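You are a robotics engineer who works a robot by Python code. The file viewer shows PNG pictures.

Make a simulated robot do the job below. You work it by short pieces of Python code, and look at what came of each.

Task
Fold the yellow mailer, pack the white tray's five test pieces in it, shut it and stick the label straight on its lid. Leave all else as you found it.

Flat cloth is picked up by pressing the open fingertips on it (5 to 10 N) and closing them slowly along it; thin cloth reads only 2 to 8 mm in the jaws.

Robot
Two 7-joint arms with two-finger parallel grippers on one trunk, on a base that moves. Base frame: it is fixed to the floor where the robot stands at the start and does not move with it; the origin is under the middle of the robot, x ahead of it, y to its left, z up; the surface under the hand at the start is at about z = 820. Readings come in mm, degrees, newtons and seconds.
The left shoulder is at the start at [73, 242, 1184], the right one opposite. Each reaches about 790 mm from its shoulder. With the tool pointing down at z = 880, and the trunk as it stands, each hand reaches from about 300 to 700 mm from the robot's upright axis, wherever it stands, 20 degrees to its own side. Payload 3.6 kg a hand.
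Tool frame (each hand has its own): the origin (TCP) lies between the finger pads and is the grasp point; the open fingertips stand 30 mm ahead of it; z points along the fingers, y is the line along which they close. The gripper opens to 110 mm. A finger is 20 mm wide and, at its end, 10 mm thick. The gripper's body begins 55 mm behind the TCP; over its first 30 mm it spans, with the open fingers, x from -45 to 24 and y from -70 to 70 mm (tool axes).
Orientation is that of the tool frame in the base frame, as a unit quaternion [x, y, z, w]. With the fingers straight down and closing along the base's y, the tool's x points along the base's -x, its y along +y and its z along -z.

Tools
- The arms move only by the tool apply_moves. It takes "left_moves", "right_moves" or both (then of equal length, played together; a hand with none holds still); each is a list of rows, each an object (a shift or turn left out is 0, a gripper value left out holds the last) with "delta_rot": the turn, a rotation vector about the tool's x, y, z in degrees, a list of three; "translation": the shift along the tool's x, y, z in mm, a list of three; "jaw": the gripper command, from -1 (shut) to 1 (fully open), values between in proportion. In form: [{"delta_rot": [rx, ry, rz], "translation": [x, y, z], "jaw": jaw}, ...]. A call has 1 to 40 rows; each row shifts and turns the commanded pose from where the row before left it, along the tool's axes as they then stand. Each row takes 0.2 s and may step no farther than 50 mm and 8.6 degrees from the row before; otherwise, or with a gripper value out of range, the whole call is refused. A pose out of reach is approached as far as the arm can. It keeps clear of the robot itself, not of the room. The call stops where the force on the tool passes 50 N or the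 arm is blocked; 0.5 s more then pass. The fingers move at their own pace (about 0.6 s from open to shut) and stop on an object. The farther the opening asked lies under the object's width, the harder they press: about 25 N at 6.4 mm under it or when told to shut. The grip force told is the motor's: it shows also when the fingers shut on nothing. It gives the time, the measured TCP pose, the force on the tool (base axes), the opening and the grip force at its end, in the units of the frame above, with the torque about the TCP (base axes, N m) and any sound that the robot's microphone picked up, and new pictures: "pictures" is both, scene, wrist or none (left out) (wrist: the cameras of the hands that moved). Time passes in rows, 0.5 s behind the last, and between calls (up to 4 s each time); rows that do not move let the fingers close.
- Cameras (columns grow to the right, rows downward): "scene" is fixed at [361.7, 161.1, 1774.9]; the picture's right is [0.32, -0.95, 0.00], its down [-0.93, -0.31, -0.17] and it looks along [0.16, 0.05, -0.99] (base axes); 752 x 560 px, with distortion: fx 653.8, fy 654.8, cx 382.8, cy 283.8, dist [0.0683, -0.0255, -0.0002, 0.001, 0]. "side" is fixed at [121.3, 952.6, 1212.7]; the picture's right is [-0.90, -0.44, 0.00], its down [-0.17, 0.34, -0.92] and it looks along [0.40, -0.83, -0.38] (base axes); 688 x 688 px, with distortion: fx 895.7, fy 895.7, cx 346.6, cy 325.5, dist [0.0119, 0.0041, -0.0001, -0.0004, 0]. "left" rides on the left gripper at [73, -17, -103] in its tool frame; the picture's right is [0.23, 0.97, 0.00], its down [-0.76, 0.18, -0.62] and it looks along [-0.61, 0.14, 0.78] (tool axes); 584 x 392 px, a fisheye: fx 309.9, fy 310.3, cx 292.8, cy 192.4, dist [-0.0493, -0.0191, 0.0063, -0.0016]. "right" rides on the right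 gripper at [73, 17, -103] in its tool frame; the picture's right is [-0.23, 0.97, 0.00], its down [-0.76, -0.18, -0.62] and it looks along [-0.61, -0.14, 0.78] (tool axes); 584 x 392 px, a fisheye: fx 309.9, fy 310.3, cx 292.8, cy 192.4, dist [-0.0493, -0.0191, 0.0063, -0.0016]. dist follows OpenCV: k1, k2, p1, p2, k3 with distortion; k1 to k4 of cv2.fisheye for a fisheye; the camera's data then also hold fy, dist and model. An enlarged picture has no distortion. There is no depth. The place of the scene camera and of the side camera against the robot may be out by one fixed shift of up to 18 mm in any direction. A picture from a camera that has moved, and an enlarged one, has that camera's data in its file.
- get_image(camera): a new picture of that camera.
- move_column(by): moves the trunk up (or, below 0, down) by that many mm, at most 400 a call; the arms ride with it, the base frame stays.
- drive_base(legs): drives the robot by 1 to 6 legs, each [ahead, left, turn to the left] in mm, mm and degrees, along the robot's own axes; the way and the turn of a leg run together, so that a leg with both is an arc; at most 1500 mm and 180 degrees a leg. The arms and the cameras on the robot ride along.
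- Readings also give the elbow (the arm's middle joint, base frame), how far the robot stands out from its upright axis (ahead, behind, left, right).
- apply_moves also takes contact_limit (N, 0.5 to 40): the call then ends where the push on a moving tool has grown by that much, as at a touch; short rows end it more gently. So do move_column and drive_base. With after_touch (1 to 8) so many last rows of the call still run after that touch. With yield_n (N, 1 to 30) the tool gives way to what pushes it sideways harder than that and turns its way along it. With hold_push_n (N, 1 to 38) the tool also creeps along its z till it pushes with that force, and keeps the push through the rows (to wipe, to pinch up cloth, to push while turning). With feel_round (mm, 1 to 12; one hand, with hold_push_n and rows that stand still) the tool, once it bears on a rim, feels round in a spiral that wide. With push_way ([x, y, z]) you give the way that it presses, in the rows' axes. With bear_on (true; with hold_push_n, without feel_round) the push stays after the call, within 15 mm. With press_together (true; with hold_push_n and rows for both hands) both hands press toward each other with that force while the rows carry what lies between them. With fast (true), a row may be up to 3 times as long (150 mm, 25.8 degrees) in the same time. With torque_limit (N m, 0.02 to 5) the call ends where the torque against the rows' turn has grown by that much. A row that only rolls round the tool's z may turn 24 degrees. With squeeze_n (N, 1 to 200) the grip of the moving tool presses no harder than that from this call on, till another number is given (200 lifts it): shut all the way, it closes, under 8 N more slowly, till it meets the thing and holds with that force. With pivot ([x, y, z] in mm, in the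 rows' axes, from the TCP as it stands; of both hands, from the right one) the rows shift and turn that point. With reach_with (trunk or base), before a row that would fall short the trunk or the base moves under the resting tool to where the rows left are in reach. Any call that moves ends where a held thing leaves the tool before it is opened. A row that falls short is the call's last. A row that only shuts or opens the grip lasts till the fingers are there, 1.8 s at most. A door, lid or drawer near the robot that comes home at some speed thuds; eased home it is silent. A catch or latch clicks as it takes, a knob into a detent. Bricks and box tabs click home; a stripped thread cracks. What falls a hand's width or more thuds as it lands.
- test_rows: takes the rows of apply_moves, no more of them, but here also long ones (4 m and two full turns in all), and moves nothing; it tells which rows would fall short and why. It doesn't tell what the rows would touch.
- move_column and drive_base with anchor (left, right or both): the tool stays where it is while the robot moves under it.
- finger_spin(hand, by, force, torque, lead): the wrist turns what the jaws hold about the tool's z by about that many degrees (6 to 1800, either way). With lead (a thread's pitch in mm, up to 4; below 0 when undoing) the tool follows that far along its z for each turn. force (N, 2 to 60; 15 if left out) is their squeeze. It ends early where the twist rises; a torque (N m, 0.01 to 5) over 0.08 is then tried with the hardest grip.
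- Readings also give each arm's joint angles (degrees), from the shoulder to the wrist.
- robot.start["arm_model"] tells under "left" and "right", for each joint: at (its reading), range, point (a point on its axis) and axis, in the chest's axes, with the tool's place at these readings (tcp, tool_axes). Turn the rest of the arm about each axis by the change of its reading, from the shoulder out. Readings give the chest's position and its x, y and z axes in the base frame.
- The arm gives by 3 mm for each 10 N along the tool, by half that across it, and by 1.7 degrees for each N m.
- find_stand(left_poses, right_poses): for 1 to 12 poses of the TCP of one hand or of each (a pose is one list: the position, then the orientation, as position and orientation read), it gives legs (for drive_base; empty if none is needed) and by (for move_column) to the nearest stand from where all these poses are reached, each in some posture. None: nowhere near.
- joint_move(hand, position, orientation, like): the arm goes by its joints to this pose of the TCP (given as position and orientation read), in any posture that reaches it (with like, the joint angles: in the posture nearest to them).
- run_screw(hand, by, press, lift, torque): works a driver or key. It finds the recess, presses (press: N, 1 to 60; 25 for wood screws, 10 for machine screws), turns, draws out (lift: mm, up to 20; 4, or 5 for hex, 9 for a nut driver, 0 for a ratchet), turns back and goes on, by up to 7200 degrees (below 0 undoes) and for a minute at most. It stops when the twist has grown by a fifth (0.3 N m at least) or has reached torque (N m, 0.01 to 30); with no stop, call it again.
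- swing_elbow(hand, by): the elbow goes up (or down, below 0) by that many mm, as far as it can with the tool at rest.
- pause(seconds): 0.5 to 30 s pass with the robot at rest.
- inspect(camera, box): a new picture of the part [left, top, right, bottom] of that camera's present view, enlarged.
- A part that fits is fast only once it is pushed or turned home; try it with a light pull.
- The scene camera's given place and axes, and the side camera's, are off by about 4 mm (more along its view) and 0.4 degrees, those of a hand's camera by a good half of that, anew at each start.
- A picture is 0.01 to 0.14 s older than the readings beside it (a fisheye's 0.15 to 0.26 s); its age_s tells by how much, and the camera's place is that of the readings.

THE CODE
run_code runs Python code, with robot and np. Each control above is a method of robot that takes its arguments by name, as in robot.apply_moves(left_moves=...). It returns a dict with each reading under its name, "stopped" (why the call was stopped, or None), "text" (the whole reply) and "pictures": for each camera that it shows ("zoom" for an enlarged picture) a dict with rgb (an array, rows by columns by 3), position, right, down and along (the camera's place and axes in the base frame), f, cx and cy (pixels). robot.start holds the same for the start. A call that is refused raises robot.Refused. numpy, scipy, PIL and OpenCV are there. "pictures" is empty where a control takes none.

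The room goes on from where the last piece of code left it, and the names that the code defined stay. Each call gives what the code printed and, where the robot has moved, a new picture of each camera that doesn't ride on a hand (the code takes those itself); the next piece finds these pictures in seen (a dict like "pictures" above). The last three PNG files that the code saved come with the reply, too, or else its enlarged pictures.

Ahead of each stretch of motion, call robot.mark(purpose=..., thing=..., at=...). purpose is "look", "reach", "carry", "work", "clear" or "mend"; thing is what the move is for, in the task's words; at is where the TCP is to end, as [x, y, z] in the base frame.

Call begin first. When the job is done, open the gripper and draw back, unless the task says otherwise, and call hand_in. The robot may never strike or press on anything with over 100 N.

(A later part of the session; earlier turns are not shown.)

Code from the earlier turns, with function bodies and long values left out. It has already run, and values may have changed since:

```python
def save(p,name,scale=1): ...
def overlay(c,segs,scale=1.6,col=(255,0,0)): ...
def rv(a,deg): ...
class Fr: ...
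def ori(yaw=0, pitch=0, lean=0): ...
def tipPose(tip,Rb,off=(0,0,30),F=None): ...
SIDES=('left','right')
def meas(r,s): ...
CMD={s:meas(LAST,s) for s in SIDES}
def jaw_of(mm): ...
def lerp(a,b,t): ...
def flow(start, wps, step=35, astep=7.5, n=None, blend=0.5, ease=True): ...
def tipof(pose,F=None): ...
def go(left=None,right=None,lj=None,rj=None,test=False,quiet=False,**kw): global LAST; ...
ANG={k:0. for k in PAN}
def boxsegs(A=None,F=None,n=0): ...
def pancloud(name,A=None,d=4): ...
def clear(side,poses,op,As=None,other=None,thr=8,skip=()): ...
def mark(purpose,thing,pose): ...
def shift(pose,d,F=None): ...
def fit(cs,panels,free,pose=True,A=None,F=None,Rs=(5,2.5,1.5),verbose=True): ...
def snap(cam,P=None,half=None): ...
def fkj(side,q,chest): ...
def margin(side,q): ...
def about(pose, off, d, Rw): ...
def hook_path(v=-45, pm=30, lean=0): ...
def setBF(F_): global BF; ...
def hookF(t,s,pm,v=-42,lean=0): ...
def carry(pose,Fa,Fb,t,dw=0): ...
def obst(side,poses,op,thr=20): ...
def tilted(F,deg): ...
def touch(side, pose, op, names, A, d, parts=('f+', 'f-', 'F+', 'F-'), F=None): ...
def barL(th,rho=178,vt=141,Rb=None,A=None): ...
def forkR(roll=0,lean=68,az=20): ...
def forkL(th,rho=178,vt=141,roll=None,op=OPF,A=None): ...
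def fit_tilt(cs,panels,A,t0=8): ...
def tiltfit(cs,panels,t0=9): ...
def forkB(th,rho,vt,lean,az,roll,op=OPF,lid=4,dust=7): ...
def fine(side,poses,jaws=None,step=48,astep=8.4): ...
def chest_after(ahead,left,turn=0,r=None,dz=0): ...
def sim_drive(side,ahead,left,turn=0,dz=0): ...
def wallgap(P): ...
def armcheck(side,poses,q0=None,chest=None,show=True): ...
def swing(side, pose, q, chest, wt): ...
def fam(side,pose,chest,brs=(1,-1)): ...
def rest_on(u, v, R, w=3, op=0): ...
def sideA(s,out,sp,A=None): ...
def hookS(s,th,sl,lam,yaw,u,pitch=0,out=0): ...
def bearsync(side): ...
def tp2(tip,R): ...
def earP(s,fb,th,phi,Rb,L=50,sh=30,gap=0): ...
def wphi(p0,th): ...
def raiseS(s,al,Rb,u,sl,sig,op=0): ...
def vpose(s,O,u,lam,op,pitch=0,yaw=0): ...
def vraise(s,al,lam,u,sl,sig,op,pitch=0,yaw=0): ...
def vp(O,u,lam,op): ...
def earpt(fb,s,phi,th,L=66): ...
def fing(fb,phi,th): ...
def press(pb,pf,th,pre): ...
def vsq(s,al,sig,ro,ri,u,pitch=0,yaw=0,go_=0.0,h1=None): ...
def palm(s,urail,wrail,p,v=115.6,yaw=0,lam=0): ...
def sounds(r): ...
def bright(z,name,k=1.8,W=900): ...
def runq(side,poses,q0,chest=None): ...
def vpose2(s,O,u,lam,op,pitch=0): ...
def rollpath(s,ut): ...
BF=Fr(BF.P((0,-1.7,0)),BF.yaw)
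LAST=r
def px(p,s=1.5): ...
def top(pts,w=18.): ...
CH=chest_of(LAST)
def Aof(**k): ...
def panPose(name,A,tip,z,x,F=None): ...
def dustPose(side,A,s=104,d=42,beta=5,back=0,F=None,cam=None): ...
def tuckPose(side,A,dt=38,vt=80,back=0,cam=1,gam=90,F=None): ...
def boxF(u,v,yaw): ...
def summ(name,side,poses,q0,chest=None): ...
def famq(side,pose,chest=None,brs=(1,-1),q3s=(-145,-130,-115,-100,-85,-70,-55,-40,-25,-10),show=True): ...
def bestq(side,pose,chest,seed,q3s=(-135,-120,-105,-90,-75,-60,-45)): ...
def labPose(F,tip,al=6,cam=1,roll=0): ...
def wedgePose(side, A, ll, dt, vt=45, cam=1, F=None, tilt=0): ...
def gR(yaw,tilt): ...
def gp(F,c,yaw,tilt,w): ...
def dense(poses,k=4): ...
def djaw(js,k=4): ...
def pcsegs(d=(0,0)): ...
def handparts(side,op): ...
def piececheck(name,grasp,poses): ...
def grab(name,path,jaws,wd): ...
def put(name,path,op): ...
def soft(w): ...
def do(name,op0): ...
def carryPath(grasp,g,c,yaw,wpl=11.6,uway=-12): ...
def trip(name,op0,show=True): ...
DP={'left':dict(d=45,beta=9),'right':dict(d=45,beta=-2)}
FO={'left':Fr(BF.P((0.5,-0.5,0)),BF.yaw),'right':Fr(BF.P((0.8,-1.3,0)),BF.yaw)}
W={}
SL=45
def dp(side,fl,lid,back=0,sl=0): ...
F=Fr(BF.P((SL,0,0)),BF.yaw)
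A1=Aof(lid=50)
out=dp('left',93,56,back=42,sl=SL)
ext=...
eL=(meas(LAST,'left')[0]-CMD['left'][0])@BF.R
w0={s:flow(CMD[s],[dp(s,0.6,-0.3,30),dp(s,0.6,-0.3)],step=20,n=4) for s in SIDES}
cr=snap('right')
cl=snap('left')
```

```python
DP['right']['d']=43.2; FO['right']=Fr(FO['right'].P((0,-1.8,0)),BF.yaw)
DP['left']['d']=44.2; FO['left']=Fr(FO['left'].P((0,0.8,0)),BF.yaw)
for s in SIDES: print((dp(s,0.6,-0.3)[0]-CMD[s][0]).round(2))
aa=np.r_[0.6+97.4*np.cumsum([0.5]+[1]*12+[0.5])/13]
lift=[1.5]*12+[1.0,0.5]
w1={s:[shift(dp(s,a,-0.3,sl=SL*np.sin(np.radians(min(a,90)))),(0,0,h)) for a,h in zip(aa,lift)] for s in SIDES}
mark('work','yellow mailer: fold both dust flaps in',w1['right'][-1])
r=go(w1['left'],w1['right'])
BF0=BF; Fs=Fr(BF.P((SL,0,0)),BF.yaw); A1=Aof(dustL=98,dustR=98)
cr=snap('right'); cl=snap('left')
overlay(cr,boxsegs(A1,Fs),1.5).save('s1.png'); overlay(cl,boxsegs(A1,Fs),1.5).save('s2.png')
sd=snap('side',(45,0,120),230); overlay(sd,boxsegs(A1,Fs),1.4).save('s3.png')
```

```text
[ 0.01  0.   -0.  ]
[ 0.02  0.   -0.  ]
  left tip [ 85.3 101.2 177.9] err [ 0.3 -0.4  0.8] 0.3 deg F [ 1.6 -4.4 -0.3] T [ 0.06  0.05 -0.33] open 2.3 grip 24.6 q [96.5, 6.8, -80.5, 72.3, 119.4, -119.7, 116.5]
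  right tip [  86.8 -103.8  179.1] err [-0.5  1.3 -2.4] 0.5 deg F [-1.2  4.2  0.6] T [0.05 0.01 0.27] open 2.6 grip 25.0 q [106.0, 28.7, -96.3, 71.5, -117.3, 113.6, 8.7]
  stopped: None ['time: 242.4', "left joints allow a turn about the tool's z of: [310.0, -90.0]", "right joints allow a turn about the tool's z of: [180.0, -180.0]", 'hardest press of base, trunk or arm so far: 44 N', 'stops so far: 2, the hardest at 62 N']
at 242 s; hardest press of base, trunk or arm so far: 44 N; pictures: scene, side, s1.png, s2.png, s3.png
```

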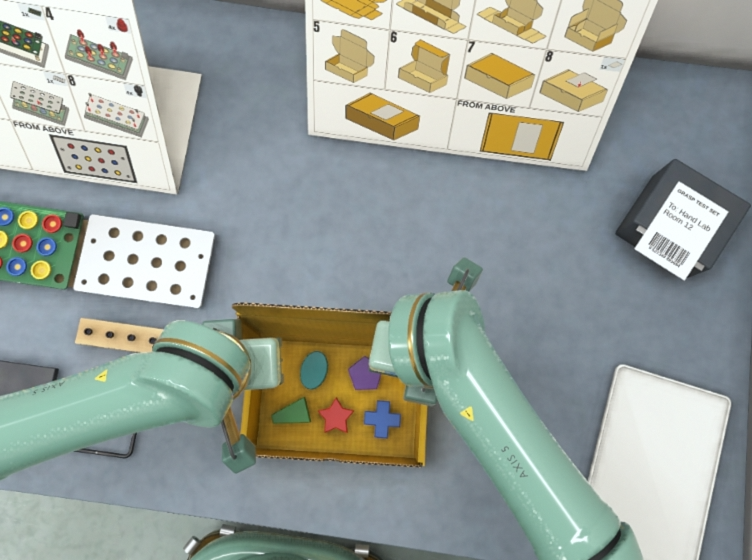

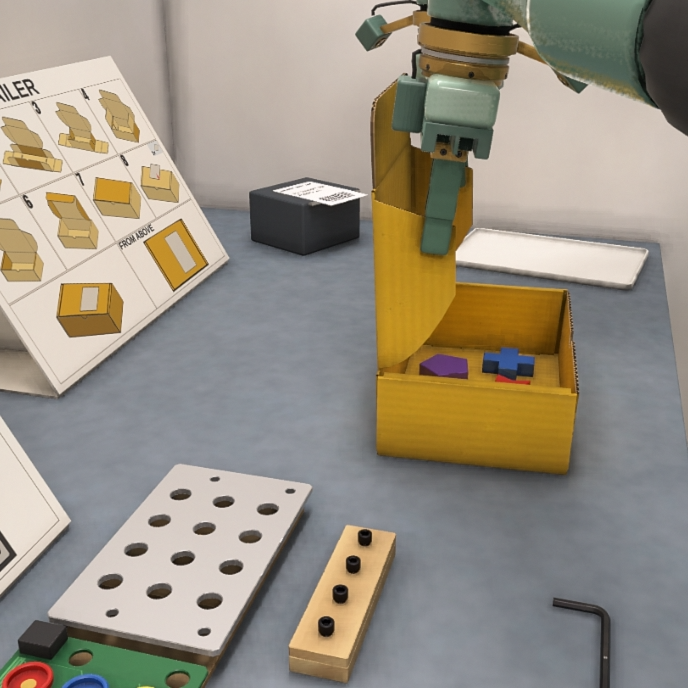

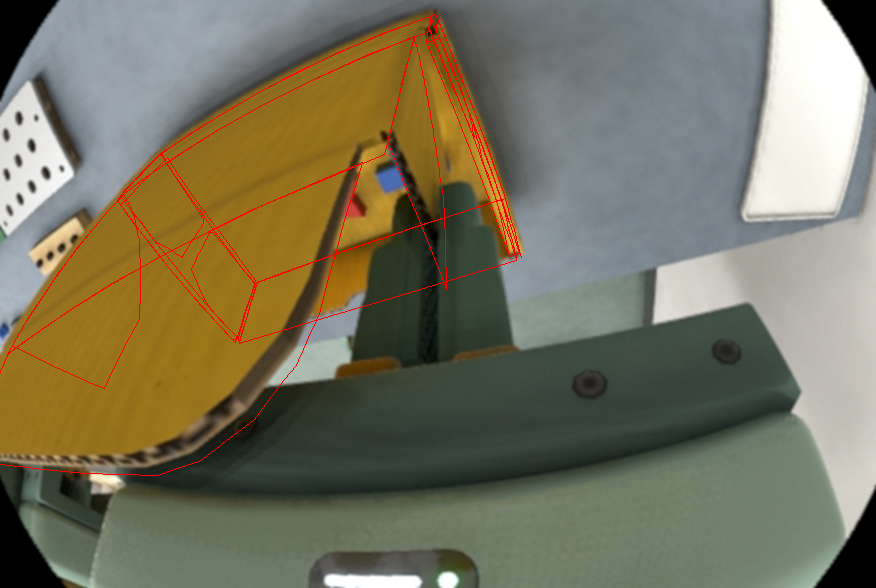

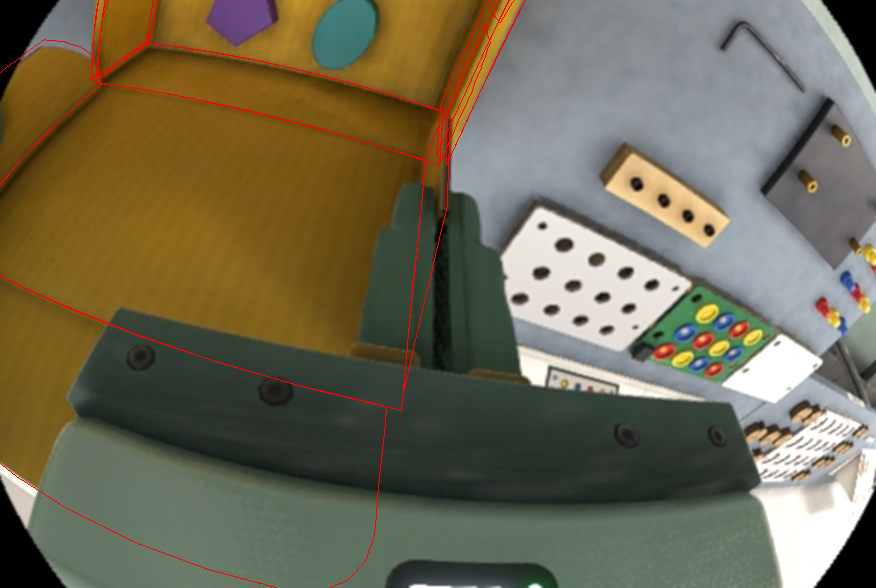

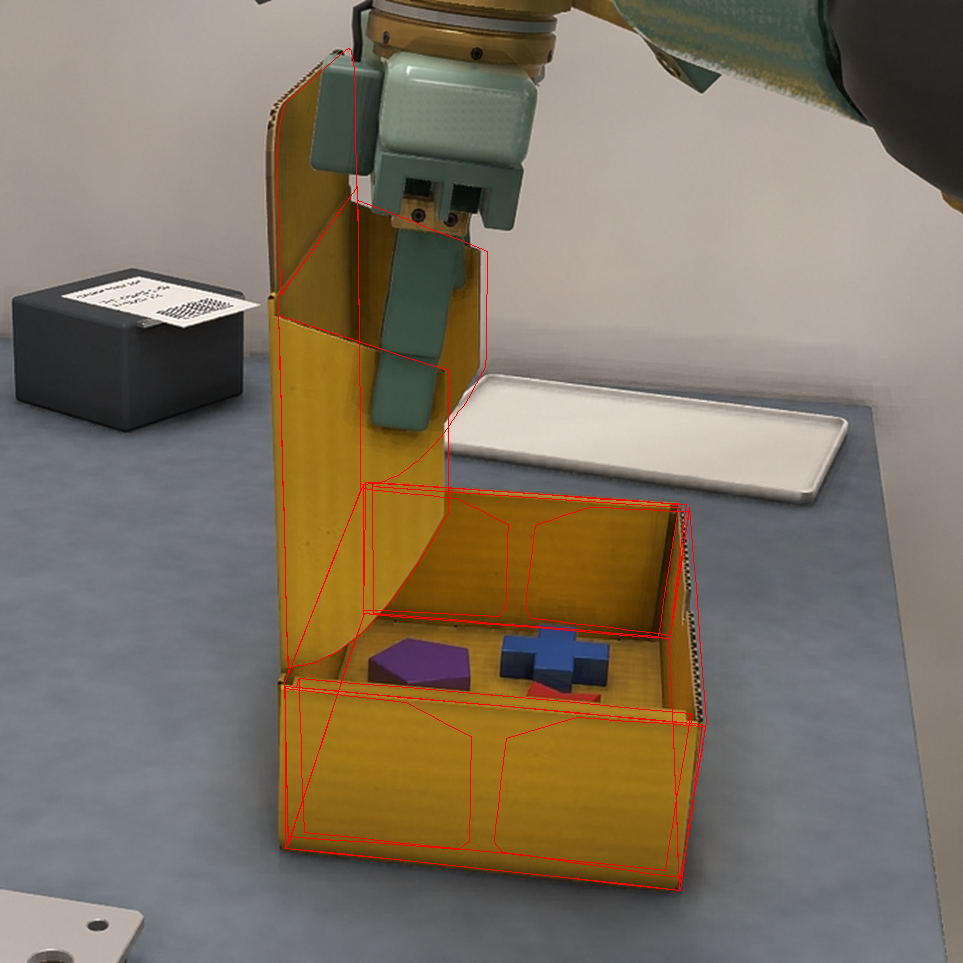

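```python
ll=[3,10,17,24,31,37]; ff=[98,98,98,97,96,95]
w2={s:[shift(dp(s,f,a,sl=SL),(0,0,0.5)) for a,f in zip(ll,ff)] for s in SIDES}
t=go(w2['left'],w2['right'],test=True)
if 'every row' in t['text']:
    mark('work','yellow mailer: tip the lid so the dust flaps go in',w2['right'][-1])
    r=go(w2['left'],w2['right']); print(sounds(r))
    BF=Fr(BF0.P((SL+2,0,0)),BF0.yaw); ANG.update(dustL=95,dustR=95,lid=37)
    cr=snap('right'); cl=snap('left')
    overlay(cr,boxsegs(),1.5).save('s1.png'); overlay(cl,boxsegs(),1.5).save('s2.png')
    sd=snap('side',(0,0,120),230); overlay(sd,boxsegs(),1.4).save('s3.png')
```

```text
test 6 rows: every row is in reach
  left tip [ 29.7 102.5 131.7] err [ 0.8 -1.3  0.4] 0.2 deg F [ 1.2 -3.8  1.5] T [ 0.29  0.21 -0.21] open 2.3 grip 25.0 q [91.6, 12.3, -97.2, 113.4, 79.9, -120.9, 151.7]
  right tip [  31.3 -106.2  133.8] err [ 0.1  1.1 -2.7] 0.5 deg F [ 0.4  5.1 -1.7] T [-0.13 -0.09  0.28] open 2.6 grip 24.8 q [93.9, 53.3, -93.9, 125.2, -154.5, 88.2, 52.7]
  stopped: None ['time: 244.1', "left joints allow a turn about the tool's z of: [330.0, -20.0]", "right joints allow a turn about the tool's z of: [130.0, -260.0]", 'hardest press of base, trunk or arm so far: 44 N', 'stops so far: 2, the hardest at 62 N']
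[]
at 244 s; hardest press of base, trunk or arm so far: 44 N; pictures: scene, side, s1.png, s2.png, s3.png
```

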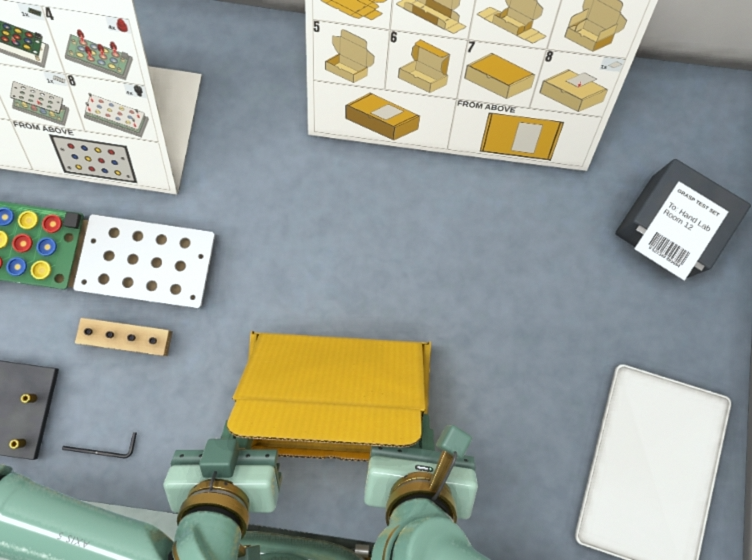

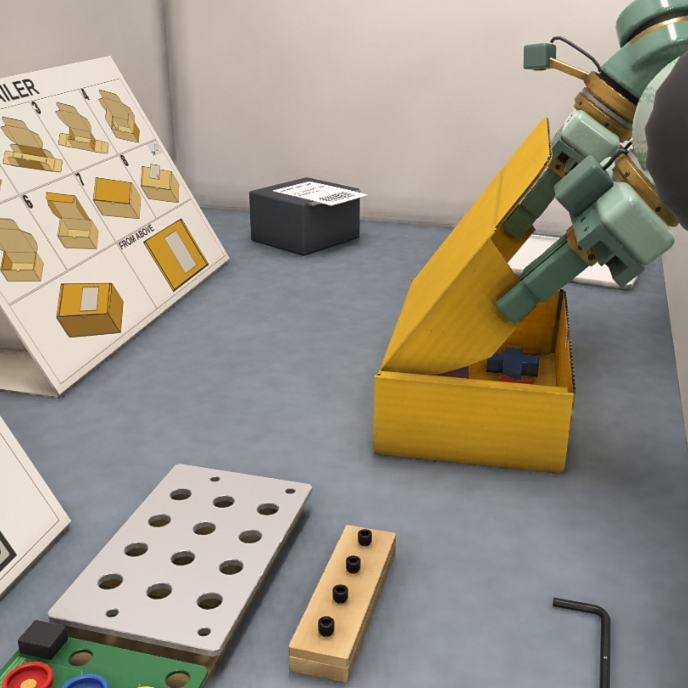

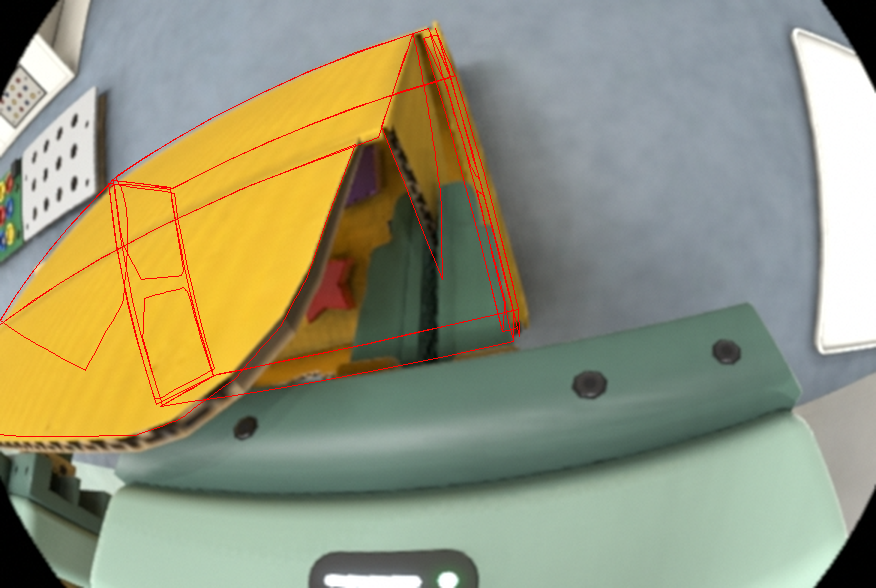

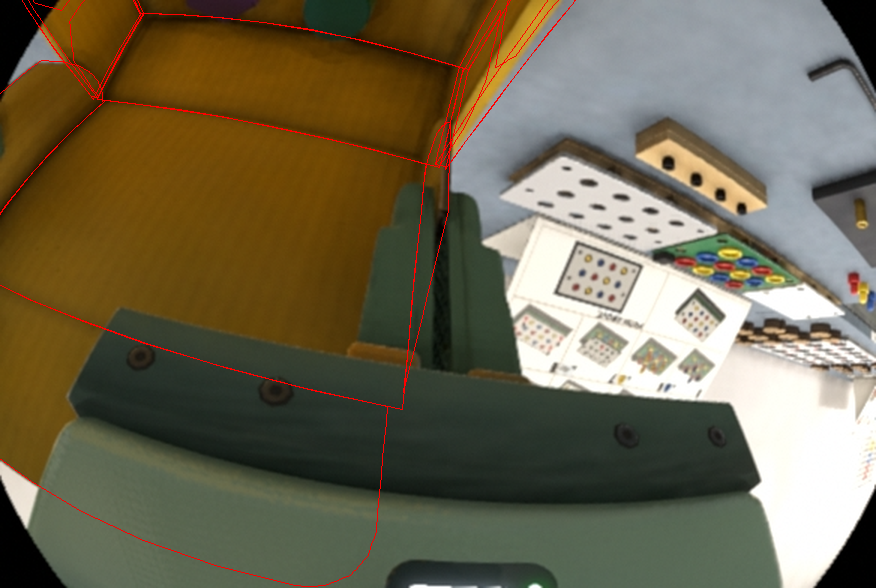

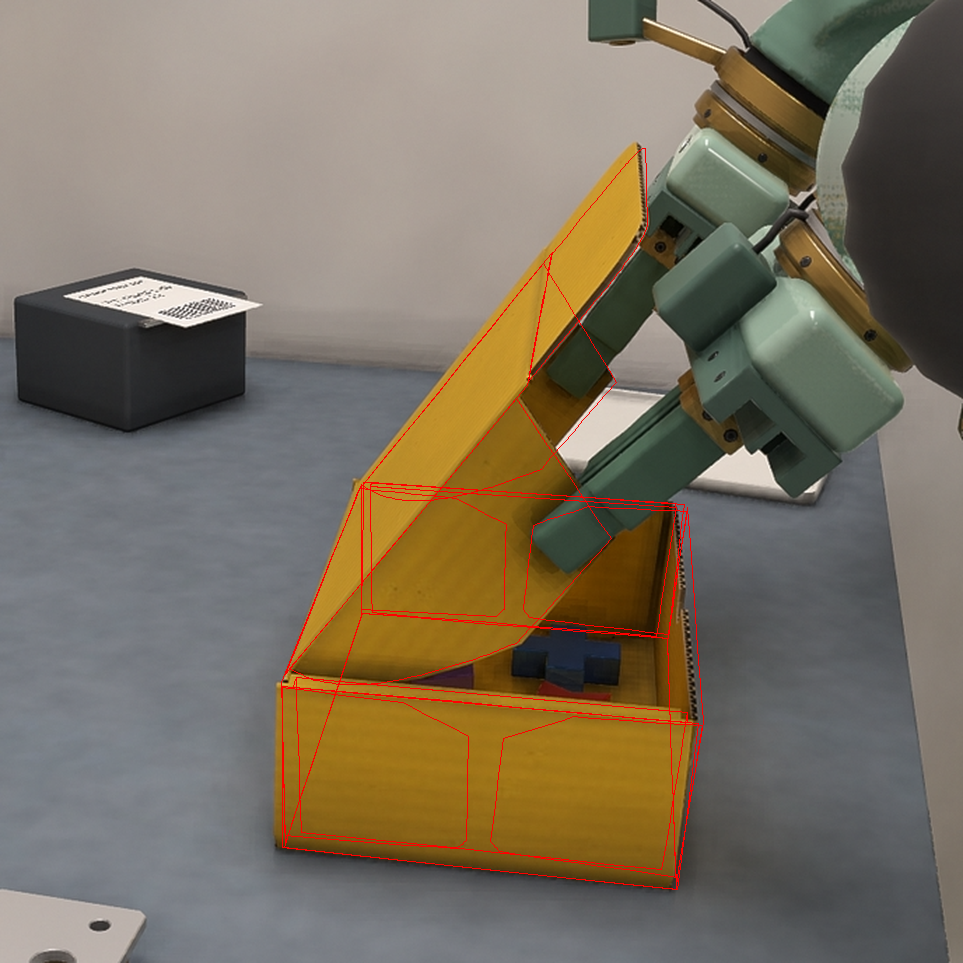

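```python
sc=snap('scene',(0,0,60),170)
Fn,An=fit([sc,sd,cr,cl],['front','back','lid','tuck','dustL','dustR','outL','outR'],['back','lid','front'])
for top_ in (42,46,50):
    w={s:[shift(dp(s,94,a,sl=SL),(0,0,0.5)) for a in np.linspace(37,top_,3)[1:]] for s in SIDES}
    t=go(w['left'],w['right'],test=True)
```

```text
fit n {'front': 50, 'back': 0, 'lid': 0, 'tuck': 97, 'dustL': 15, 'dustR': 18, 'outL': 33, 'outR': 29} med 0.29 d [ 3.92 -1.88  0.78] {'back': np.float64(91.4), 'lid': np.float64(33.1), 'front': np.float64(87.7)} yaw 15.16
test 2 rows: every row is in reach
test 2 rows: every row is in reach
test 2 rows: right hand would fall short: row 2 (row 2: joint 5 at its end (1 is at the shoulder); short by 13.0 mm and 5.0 degrees; another posture of the arm reaches the last pose; with reach_with the robot looks for a place from which the rows are in reach)
at 244 s; hardest press of base, trunk or arm so far: 44 N; pictures: scene, side, 527_zoom.png
```

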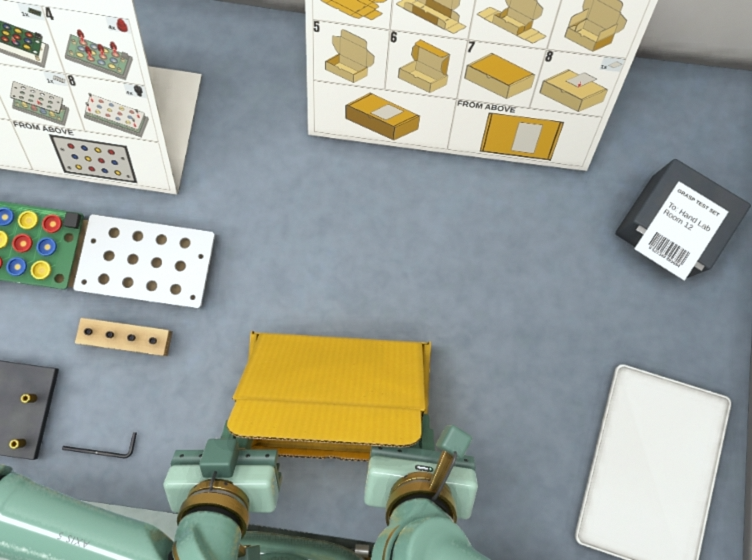

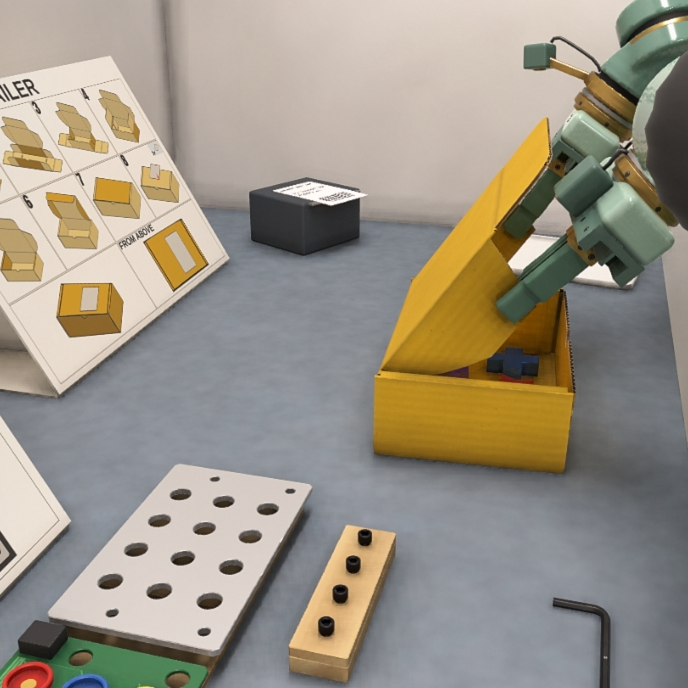

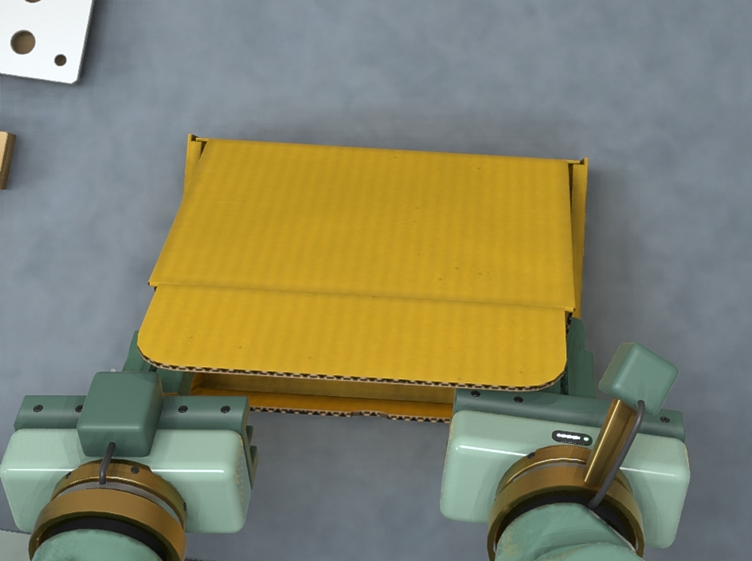

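```python
BF=Fn; ANG.update(back=91.4,front=87.7,lid=33.1)
def dp(side,fl,lid,back=0,sl=0):
    F=FO[side]; return dustPose(side,Aof(back=88.0,dustL=fl,dustR=fl,lid=lid),back=back,F=Fr(F.P((sl,0,0.5)),F.yaw),**DP[side])
print([(dp(s,95,37,sl=SL)[0]-CMD[s][0]).round(2) for s in SIDES])
R_=[dp('right',92.5,41,sl=SL),dp('right',90,45,sl=SL)]; R_+=[R_[-1]]*2
outR=dp('right',90,45,back=48,sl=SL)
bsR=ori(180,0,-18); bsH=tipPose((104,35,36),bsR)
R_+=flow(R_[-1],[outR,shift(about(outR,(0,0,30),(0,0,0),rv([1,0,0],4)),(0,-88,12)),tipPose((95,-120,150),ori(180,6,-12)),tipPose((110,20,120),bsR),bsH],step=42,astep=7.5,blend=0.4)
jR=[-1]*3+[jaw_of(20)]*8+[1.0]*(len(R_)-11)
L_=[dp('left',93,41,sl=SL),dp('left',90.5,45,sl=SL)]; L_+=[L_[-1]]*6
L_+=[dp('left',90.5,a,sl=SL) for a in (49,54,58.5)]; L_+=[L_[-1]]*2
outL=dp('left',90.5,58.5,back=45,sl=SL); A1=Aof(lid=46,dustL=89,dustR=89)
hovL=tuckPose('left',A1,back=58)
m1=lerp(outL,hovL,0.25); m1=(shift(outL,(0,85,20))[0],m1[1]); m2=lerp(outL,hovL,0.7); m2=(shift(hovL,(0,30,0))[0],m2[1])
L_+=flow(L_[-1],[outL,m1,m2,hovL],step=35,astep=8.2,blend=0.4)
jL=[-1]*12+[jaw_of(20)]*(len(L_)-12)
print(len(L_),len(R_))
lids=[37,41]+[41]*6+[45,50,54.5]+[54.5]*40
As=[Aof(lid=a,dustL=90,dustR=90) for a in lids]
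clear('right',dense(R_[3:]),djaw(jR[3:]),[As[3+i//4] for i in range(200)],skip=('dustR',),thr=14,other=(dense((L_+[L_[-1]]*9)[3:]),20))
clear('right',dense(R_[12:]),110,Aof(lid=38),thr=14)
for a in (54.5,40): clear('left',dense(L_[13:]),20,Aof(lid=a,dustL=90,dustR=90),thr=14)
clear('left',[L_[10]],3,As[10],skip=('dustL',),thr=14)
obst('left',L_,20); obst('right',R_,110)
summ('l','left',L_,np.array(LAST['left_joint angles'])); summ('r','right',R_,np.array(LAST['right_joint angles']))
t=go(L_,R_,jL,jR,test=True)
print([tuple(int(x) for x in tipof(p)) for p in R_]); print([tuple(int(x) for x in tipof(p)) for p in L_[10:]])
```

```text
[array([-0.01, -0.  , -0.  ]), array([-0.01, -0.  , -0.  ])]
31 18
Traceback (most recent call last):
  File "code171", line 20, in <module>
    clear('right',dense(R_[3:]),djaw(jR[3:]),[As[3+i//4] for i in range(200)],skip=('dustR',),thr=14,other=(dense((L_+[L_[-1]]*9)[3:]),20))
                                              ~~^^^^^^^^
IndexError: list index out of range
at 244 s; hardest press of base, trunk or arm so far: 44 N; pictures: none, as the robot has not moved
```

```python
R_=R_[:4]
R_+=flow(R_[-1],[outR,shift(about(outR,(0,0,30),(0,0,0),rv([1,0,0],4)),(0,-88,12))],step=35,astep=7.5,blend=0.4,ease=False,n=4)
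R_+=flow(R_[-1],[tipPose((85,-150,150),ori(180,8,-10)),tipPose((110,15,120),bsR),bsH],step=30,astep=7.5,blend=0.5,ease=False,n=17)
R_=soft(R_)
jR=[-1]*3+[jaw_of(20)]*10+[1.0]*(len(R_)-13)
As=[Aof(lid=a,dustL=90,dustR=90) for a in lids+[54.5]*30]
clear('right',dense(R_[3:]),djaw(jR[3:]),[As[3+i//4] for i in range(200)],skip=('dustR',),thr=14,other=(dense((L_+[L_[-1]]*9)[3:]),20))
clear('right',dense(R_[12:]),110,Aof(lid=38),thr=14)
for a in (54.5,40): clear('left',dense(L_[13:]),20,Aof(lid=a,dustL=90,dustR=90),thr=14)
clear('left',[L_[10]],3,As[10],skip=('dustL',),thr=14)
obst('left',L_,20); obst('right',R_,110)
summ('l','left',L_,np.array(LAST['left_joint angles'])); summ('r','right',R_,np.array(LAST['right_joint angles']))
t=go(L_,R_,jL,jR,test=True)
print([tuple(int(x) for x in tipof(p)) for p in R_]); print([tuple(int(x) for x in tipof(p)) for p in L_[10:]])
```

```text
clear right {'hand': (98.4, 0)}
clear right {('lid', 'bulge'): (11.1, 51)}
clear left {('dustL', 'f+'): (13.2, 0), ('dustL', 'f-'): (3.6, 0)}
clear left {('dustL', 'f-'): (9.1, 0)}
clear left {('earFL', 'f+'): (11.8, 0), ('earFL', 'f-'): (13.8, 0), ('outL', 'f+'): (8.3, 0), ('outL', 'f-'): (13.2, 0), ('spL', 'f+'): (7.7, 0), ('spL', 'f-'): (8.5, 0), ('inL', 'f+'): (7.7, 0), ('inL', 'f-'): (8.5, 0)}
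obst left {}
obst right {'table': (15.9, 25)}
  l          left  n31 margin    2 wall  999 table   86 err 0.000 maxstep  11 elbow w 148 end [ 35.  39. -36. 108. 138. -54.  77.]
  r          right n26 margin   -4 wall   51 table  193 err 0.000 maxstep   9 elbow w 304 end [  88.    5.  -94.   34. -100.   85.   -3.]
test 31 rows: every row is in reach
[(-25, -107, 129), (-28, -108, 122), (-28, -108, 122), (-28, -108, 122), (-50, -108, 147), (-60, -132, 161), (-60, -164, 166), (-60, -196, 170), (-39, -189, 167), (-19, -183, 164), (0, -177, 160), (20, -170, 158), (39, -161, 154), (57, -148, 151), (72, -132, 147), (83, -113, 143), (92, -91, 139), (97, -69, 135), (100, -46, 131), (104, -23, 126), (106, -1, 118), (107, 14, 101), (107, 24, 80), (105, 29, 58), (104, 33, 42), (104, 34, 35)]
[(-35, 109, 92), (-35, 109, 92), (-35, 109, 92), (-51, 109, 99), (-76, 119, 111), (-78, 138, 114), (-80, 157, 118), (-81, 172, 122), (-79, 178, 128), (-77, 180, 135), (-74, 180, 142), (-70, 178, 151), (-67, 176, 160), (-63, 174, 169), (-60, 172, 178), (-59, 167, 184), (-59, 161, 189), (-60, 154, 192), (-62, 147, 195), (-63, 141, 198), (-63, 137, 199)]
at 244 s; hardest press of base, trunk or arm so far: 44 N; pictures: scene, side
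```

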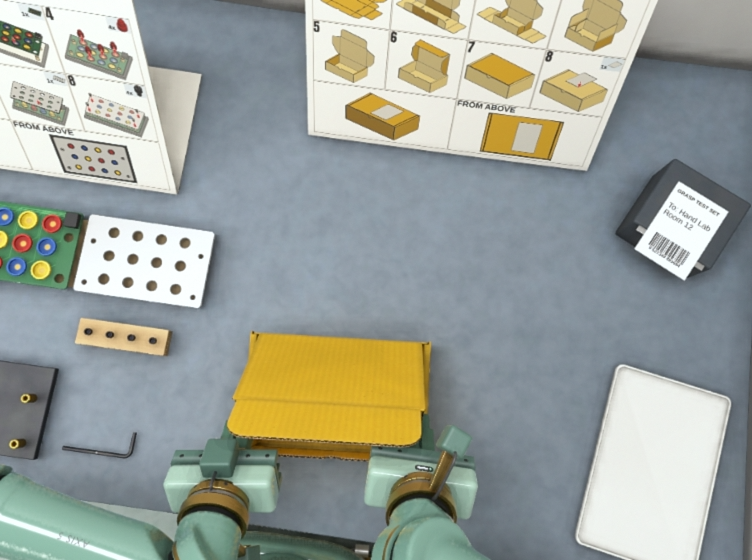

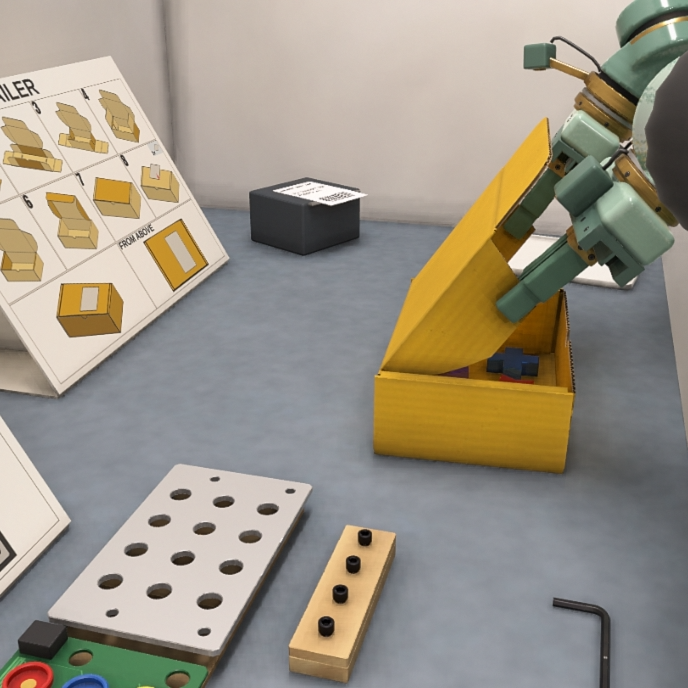

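```python
def forearm(side,poses,q0,A,names=('tuck','lid')):
    Q,I=runq(side,poses,q0); P=BF.P(np.vstack([pancloud(k,A) for k in names])); out=[]
    for q in Q:
        J=fkj(side,q,CH)[2]; X=np.vstack([np.linspace(J[3],J[4],5),np.linspace(J[4],J[5],12)]); rad=np.r_[np.full(5,62),np.linspace(58,48,12)]
        out.append((np.linalg.norm(X[:,None]-P[None],axis=2).min(1)-rad).min())
    return np.round(out),BF.inv(J[3:6]).round(0)
q0=np.array(LAST['right_joint angles'])
for a in (54.5,45,38): print(a,*forearm('right',R_,q0,Aof(lid=a)))
```

```text
54.5 [ 79.  73.  73.  73. 105. 128. 144. 164. 154. 148. 147. 152. 160. 166.
 167. 163. 155. 145. 134. 121. 107.  90.  73.  56.  44.  39.] [[-163. -129.  304.]
 [ -69. -116.  284.]
 [ 104.  -33.  245.]]
45 [ 69.  69.  69.  69. 101. 123. 139. 159. 144. 132. 126. 127. 132. 138.
 140. 136. 127. 117. 106.  95.  80.  62.  44.  27.  14.   8.] [[-163. -129.  304.]
 [ -69. -116.  284.]
 [ 104.  -33.  245.]]
38 [ 71.  77.  77.  77. 107. 128. 143. 162. 143. 127. 117. 113. 114. 118.
 120. 116. 108.  98.  87.  76.  62.  45.  27.   9.  -4.  -9.] [[-163. -129.  304.]
 [ -69. -116.  284.]
 [ 104.  -33.  245.]]
at 244 s; hardest press of base, trunk or arm so far: 44 N; pictures: none, as the robot has not moved
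```

```python
for ln,vc,pt in ((-18,35,0),(-26,20,0),(-26,10,0),(-10,20,0),(-26,20,-6)):
    R0=ori(180,pt,ln); H=tipPose((104,vc,37),R0)
    Rr=R_[:8]+flow(R_[7],[tipPose((85,-150,150),ori(180,8,-10)),tipPose((110,vc-15,120),R0),H],step=30,astep=7.5,blend=0.5,ease=False,n=17)
    print(ln,vc,pt,[forearm('right',Rr,q0,Aof(lid=a))[0][-1] for a in (54.5,45,38)],forearm('right',Rr,q0,Aof())[1].tolist())
```

```text
-18 35 0 [np.float64(39.0), np.float64(9.0), np.float64(-9.0)] [[-163.0, -129.0, 304.0], [-69.0, -116.0, 285.0], [104.0, -33.0, 246.0]]
-26 20 0 [np.float64(39.0), np.float64(15.0), np.float64(-4.0)] [[-168.0, -155.0, 294.0], [-74.0, -149.0, 273.0], [104.0, -76.0, 235.0]]
-26 10 0 [np.float64(43.0), np.float64(19.0), np.float64(2.0)] [[-169.0, -162.0, 295.0], [-75.0, -156.0, 273.0], [104.0, -86.0, 235.0]]
-10 20 0 [np.float64(47.0), np.float64(15.0), np.float64(-3.0)] [[-161.0, -119.0, 312.0], [-67.0, -104.0, 294.0], [104.0, -18.0, 254.0]]
-26 20 -6 [np.float64(55.0), np.float64(27.0), np.float64(7.0)] [[-162.0, -143.0, 314.0], [-68.0, -139.0, 294.0], [110.0, -76.0, 242.0]]
at 244 s; hardest press of base, trunk or arm so far: 44 N; pictures: none, as the robot has not moved
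```

```python
bsR=ori(180,-2,-15); bsH=tipPose((103,15,45),bsR)
R_=soft(R_[:8]+flow(R_[7],[tipPose((85,-150,150),ori(180,8,-10)),tipPose((108,0,120),bsR),bsH],step=30,astep=7.5,blend=0.5,ease=False,n=17))
jR=[-1]*3+[jaw_of(20)]*10+[1.0]*(len(R_)-13)
print([forearm('right',R_,q0,Aof(lid=a))[0][-1] for a in (54.5,45,38)])
clear('right',dense(R_[12:]),110,Aof(lid=38),thr=14)
t=go(L_,R_,jL,jR,test=True)
if 'every row' in t['text']:
    mark('work','yellow mailer: tip the lid down, then on to its tuck flap',hovL)
    r=go(L_,R_,jL,jR); print(sounds(r))
    ANG.update(dustL=89,dustR=89,lid=46)
    cr=snap('right'); cl=snap('left'); sd=snap('side',(0,0,120),230); sc=snap('scene',(0,0,60),170)
    overlay(cr,boxsegs(),1.5).save('s1.png'); overlay(cl,boxsegs(),1.5).save('s2.png'); overlay(sd,boxsegs(),1.4).save('s3.png')
```

```text
[np.float64(50.0), np.float64(19.0), np.float64(2.0)]
clear right {}
test 31 rows: every row is in reach
  left tip [-60.9 136.2 200.3] err [ 2.4 -1.8  0.5] 0.5 deg F [ 0.4 -0.7 -0.4] T [ 0.02 -0.01  0.01] open 20.1 grip 0.0 q [43.8, 45.4, -49.3, 107.8, 148.7, -45.1, 64.4]
  right tip [102.7  16.1  42.5] err [-0.4  1.3 -2.5] 0.5 deg F [-0.5 -0.2 -0.3] T [ 0.01 -0.02  0.02] open 109.8 grip 0.1 q [93.7, 3.5, -112.0, 33.3, -82.7, 83.3, -5.2]
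  stopped: None ['time: 251.6', "left joints allow a turn about the tool's z of: [290.0, -120.0]", "right joints allow a turn about the tool's z of: [180.0, -160.0]", 'hardest press of base, trunk or arm so far: 44 N', 'stops so far: 2, the hardest at 62 N']
[]
at 252 s; hardest press of base, trunk or arm so far: 44 N; pictures: scene, side, s1.png, s2.png, s3.png
```

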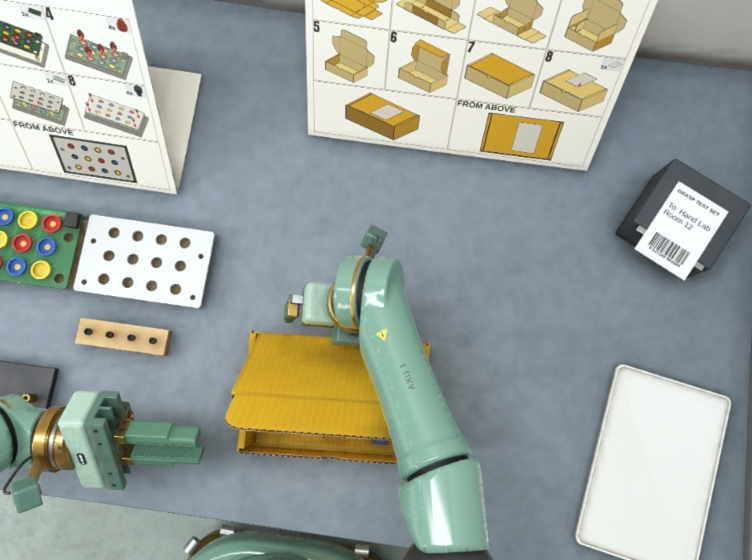

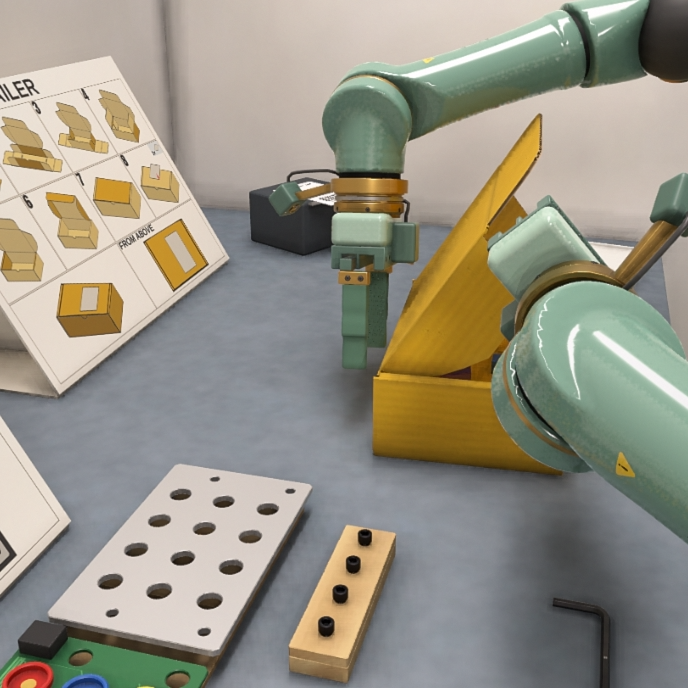

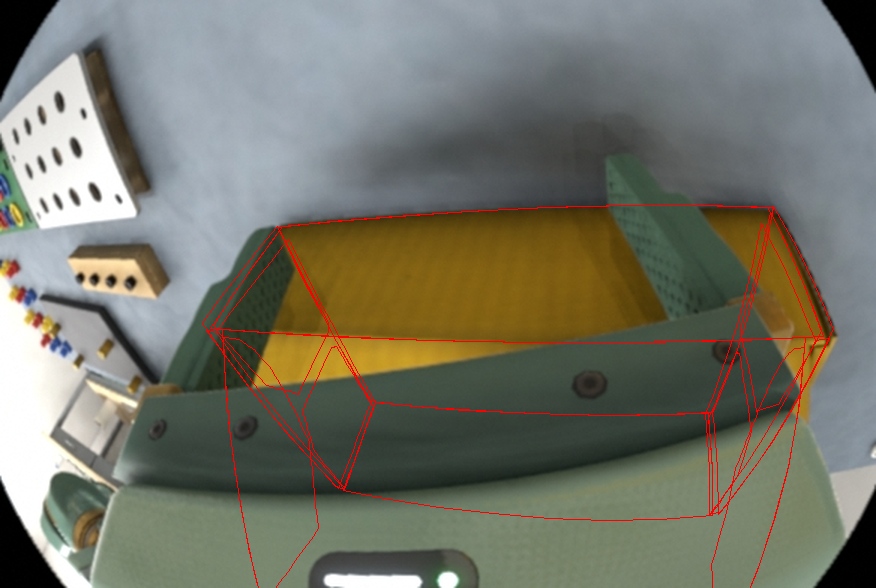

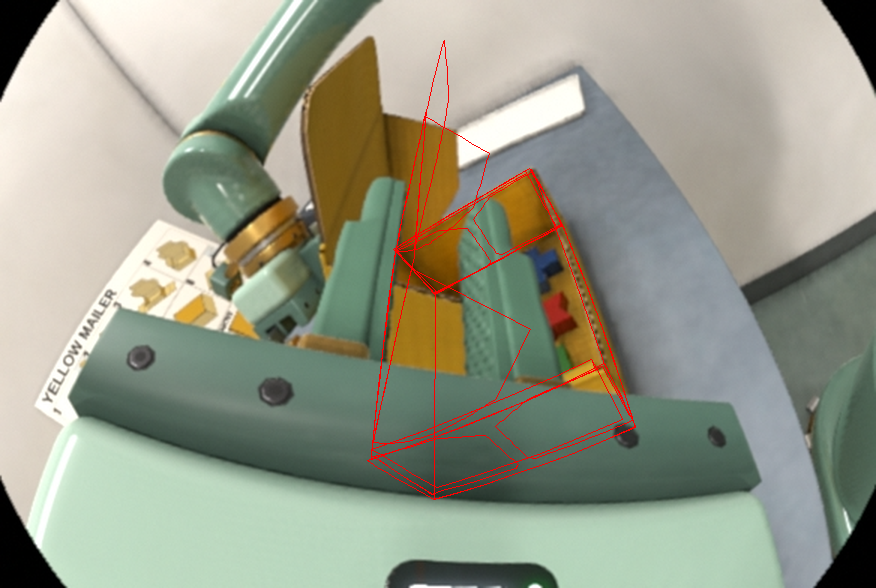

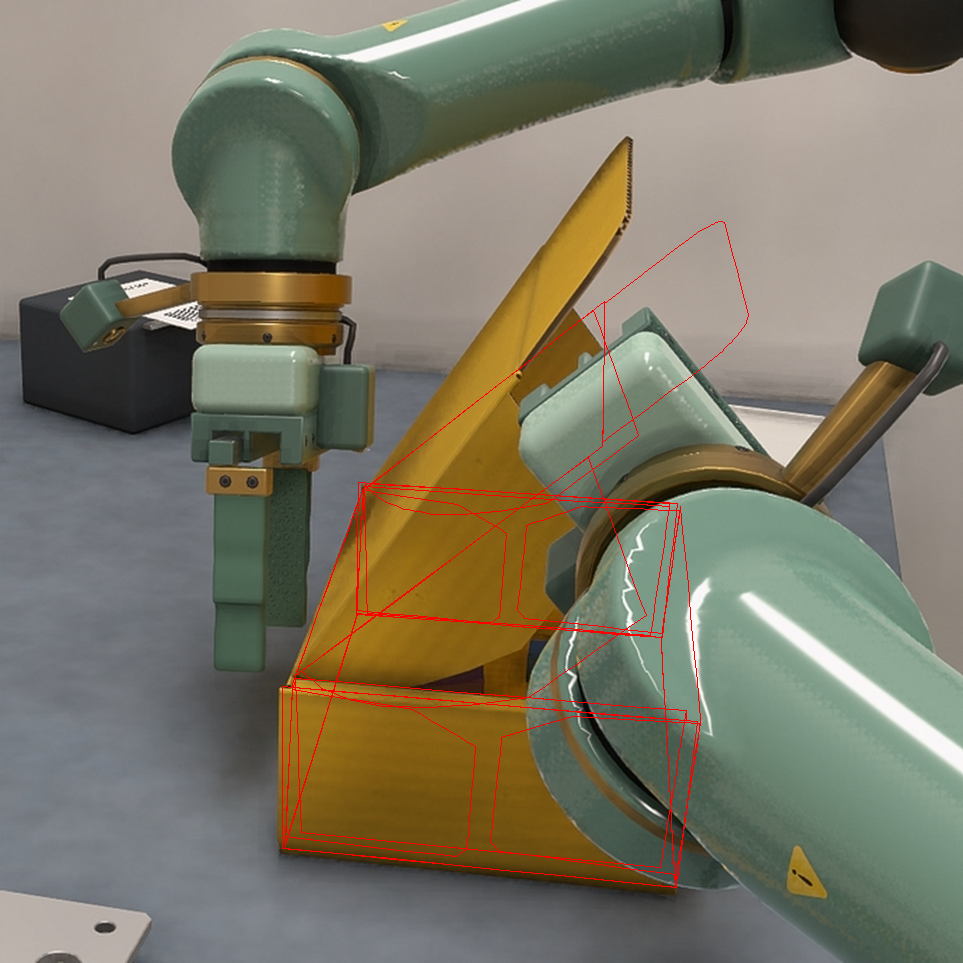

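```python
Fn,An=fit([sc,sd,cr,cl],['front','back','lid','tuck','dustL','dustR','outL','outR'],['back','lid','tuck','dustL','dustR'],A=Aof(lid=31),Rs=(8,4,2,1.5))
overlay(cl,boxsegs(An,Fn),1.5).save('s1.png'); overlay(sc,boxsegs(An,Fn),1.4).save('s2.png')
z=snap('side',(45,110,80),60); save(z,'s3.png',1.3)
```

```text
fit n {'front': 27, 'back': 0, 'lid': 0, 'tuck': 127, 'dustL': 9, 'dustR': 27, 'outL': 21, 'outR': 29} med 0.27 d [-0.54  1.69 -0.79] {'back': np.float64(91.6), 'lid': np.float64(30.9), 'tuck': np.float64(-1.6), 'dustL': np.float64(89.3), 'dustR': np.float64(83.7)} yaw 14.37
at 252 s; hardest press of base, trunk or arm so far: 44 N; pictures: s1.png, s2.png, s3.png
```

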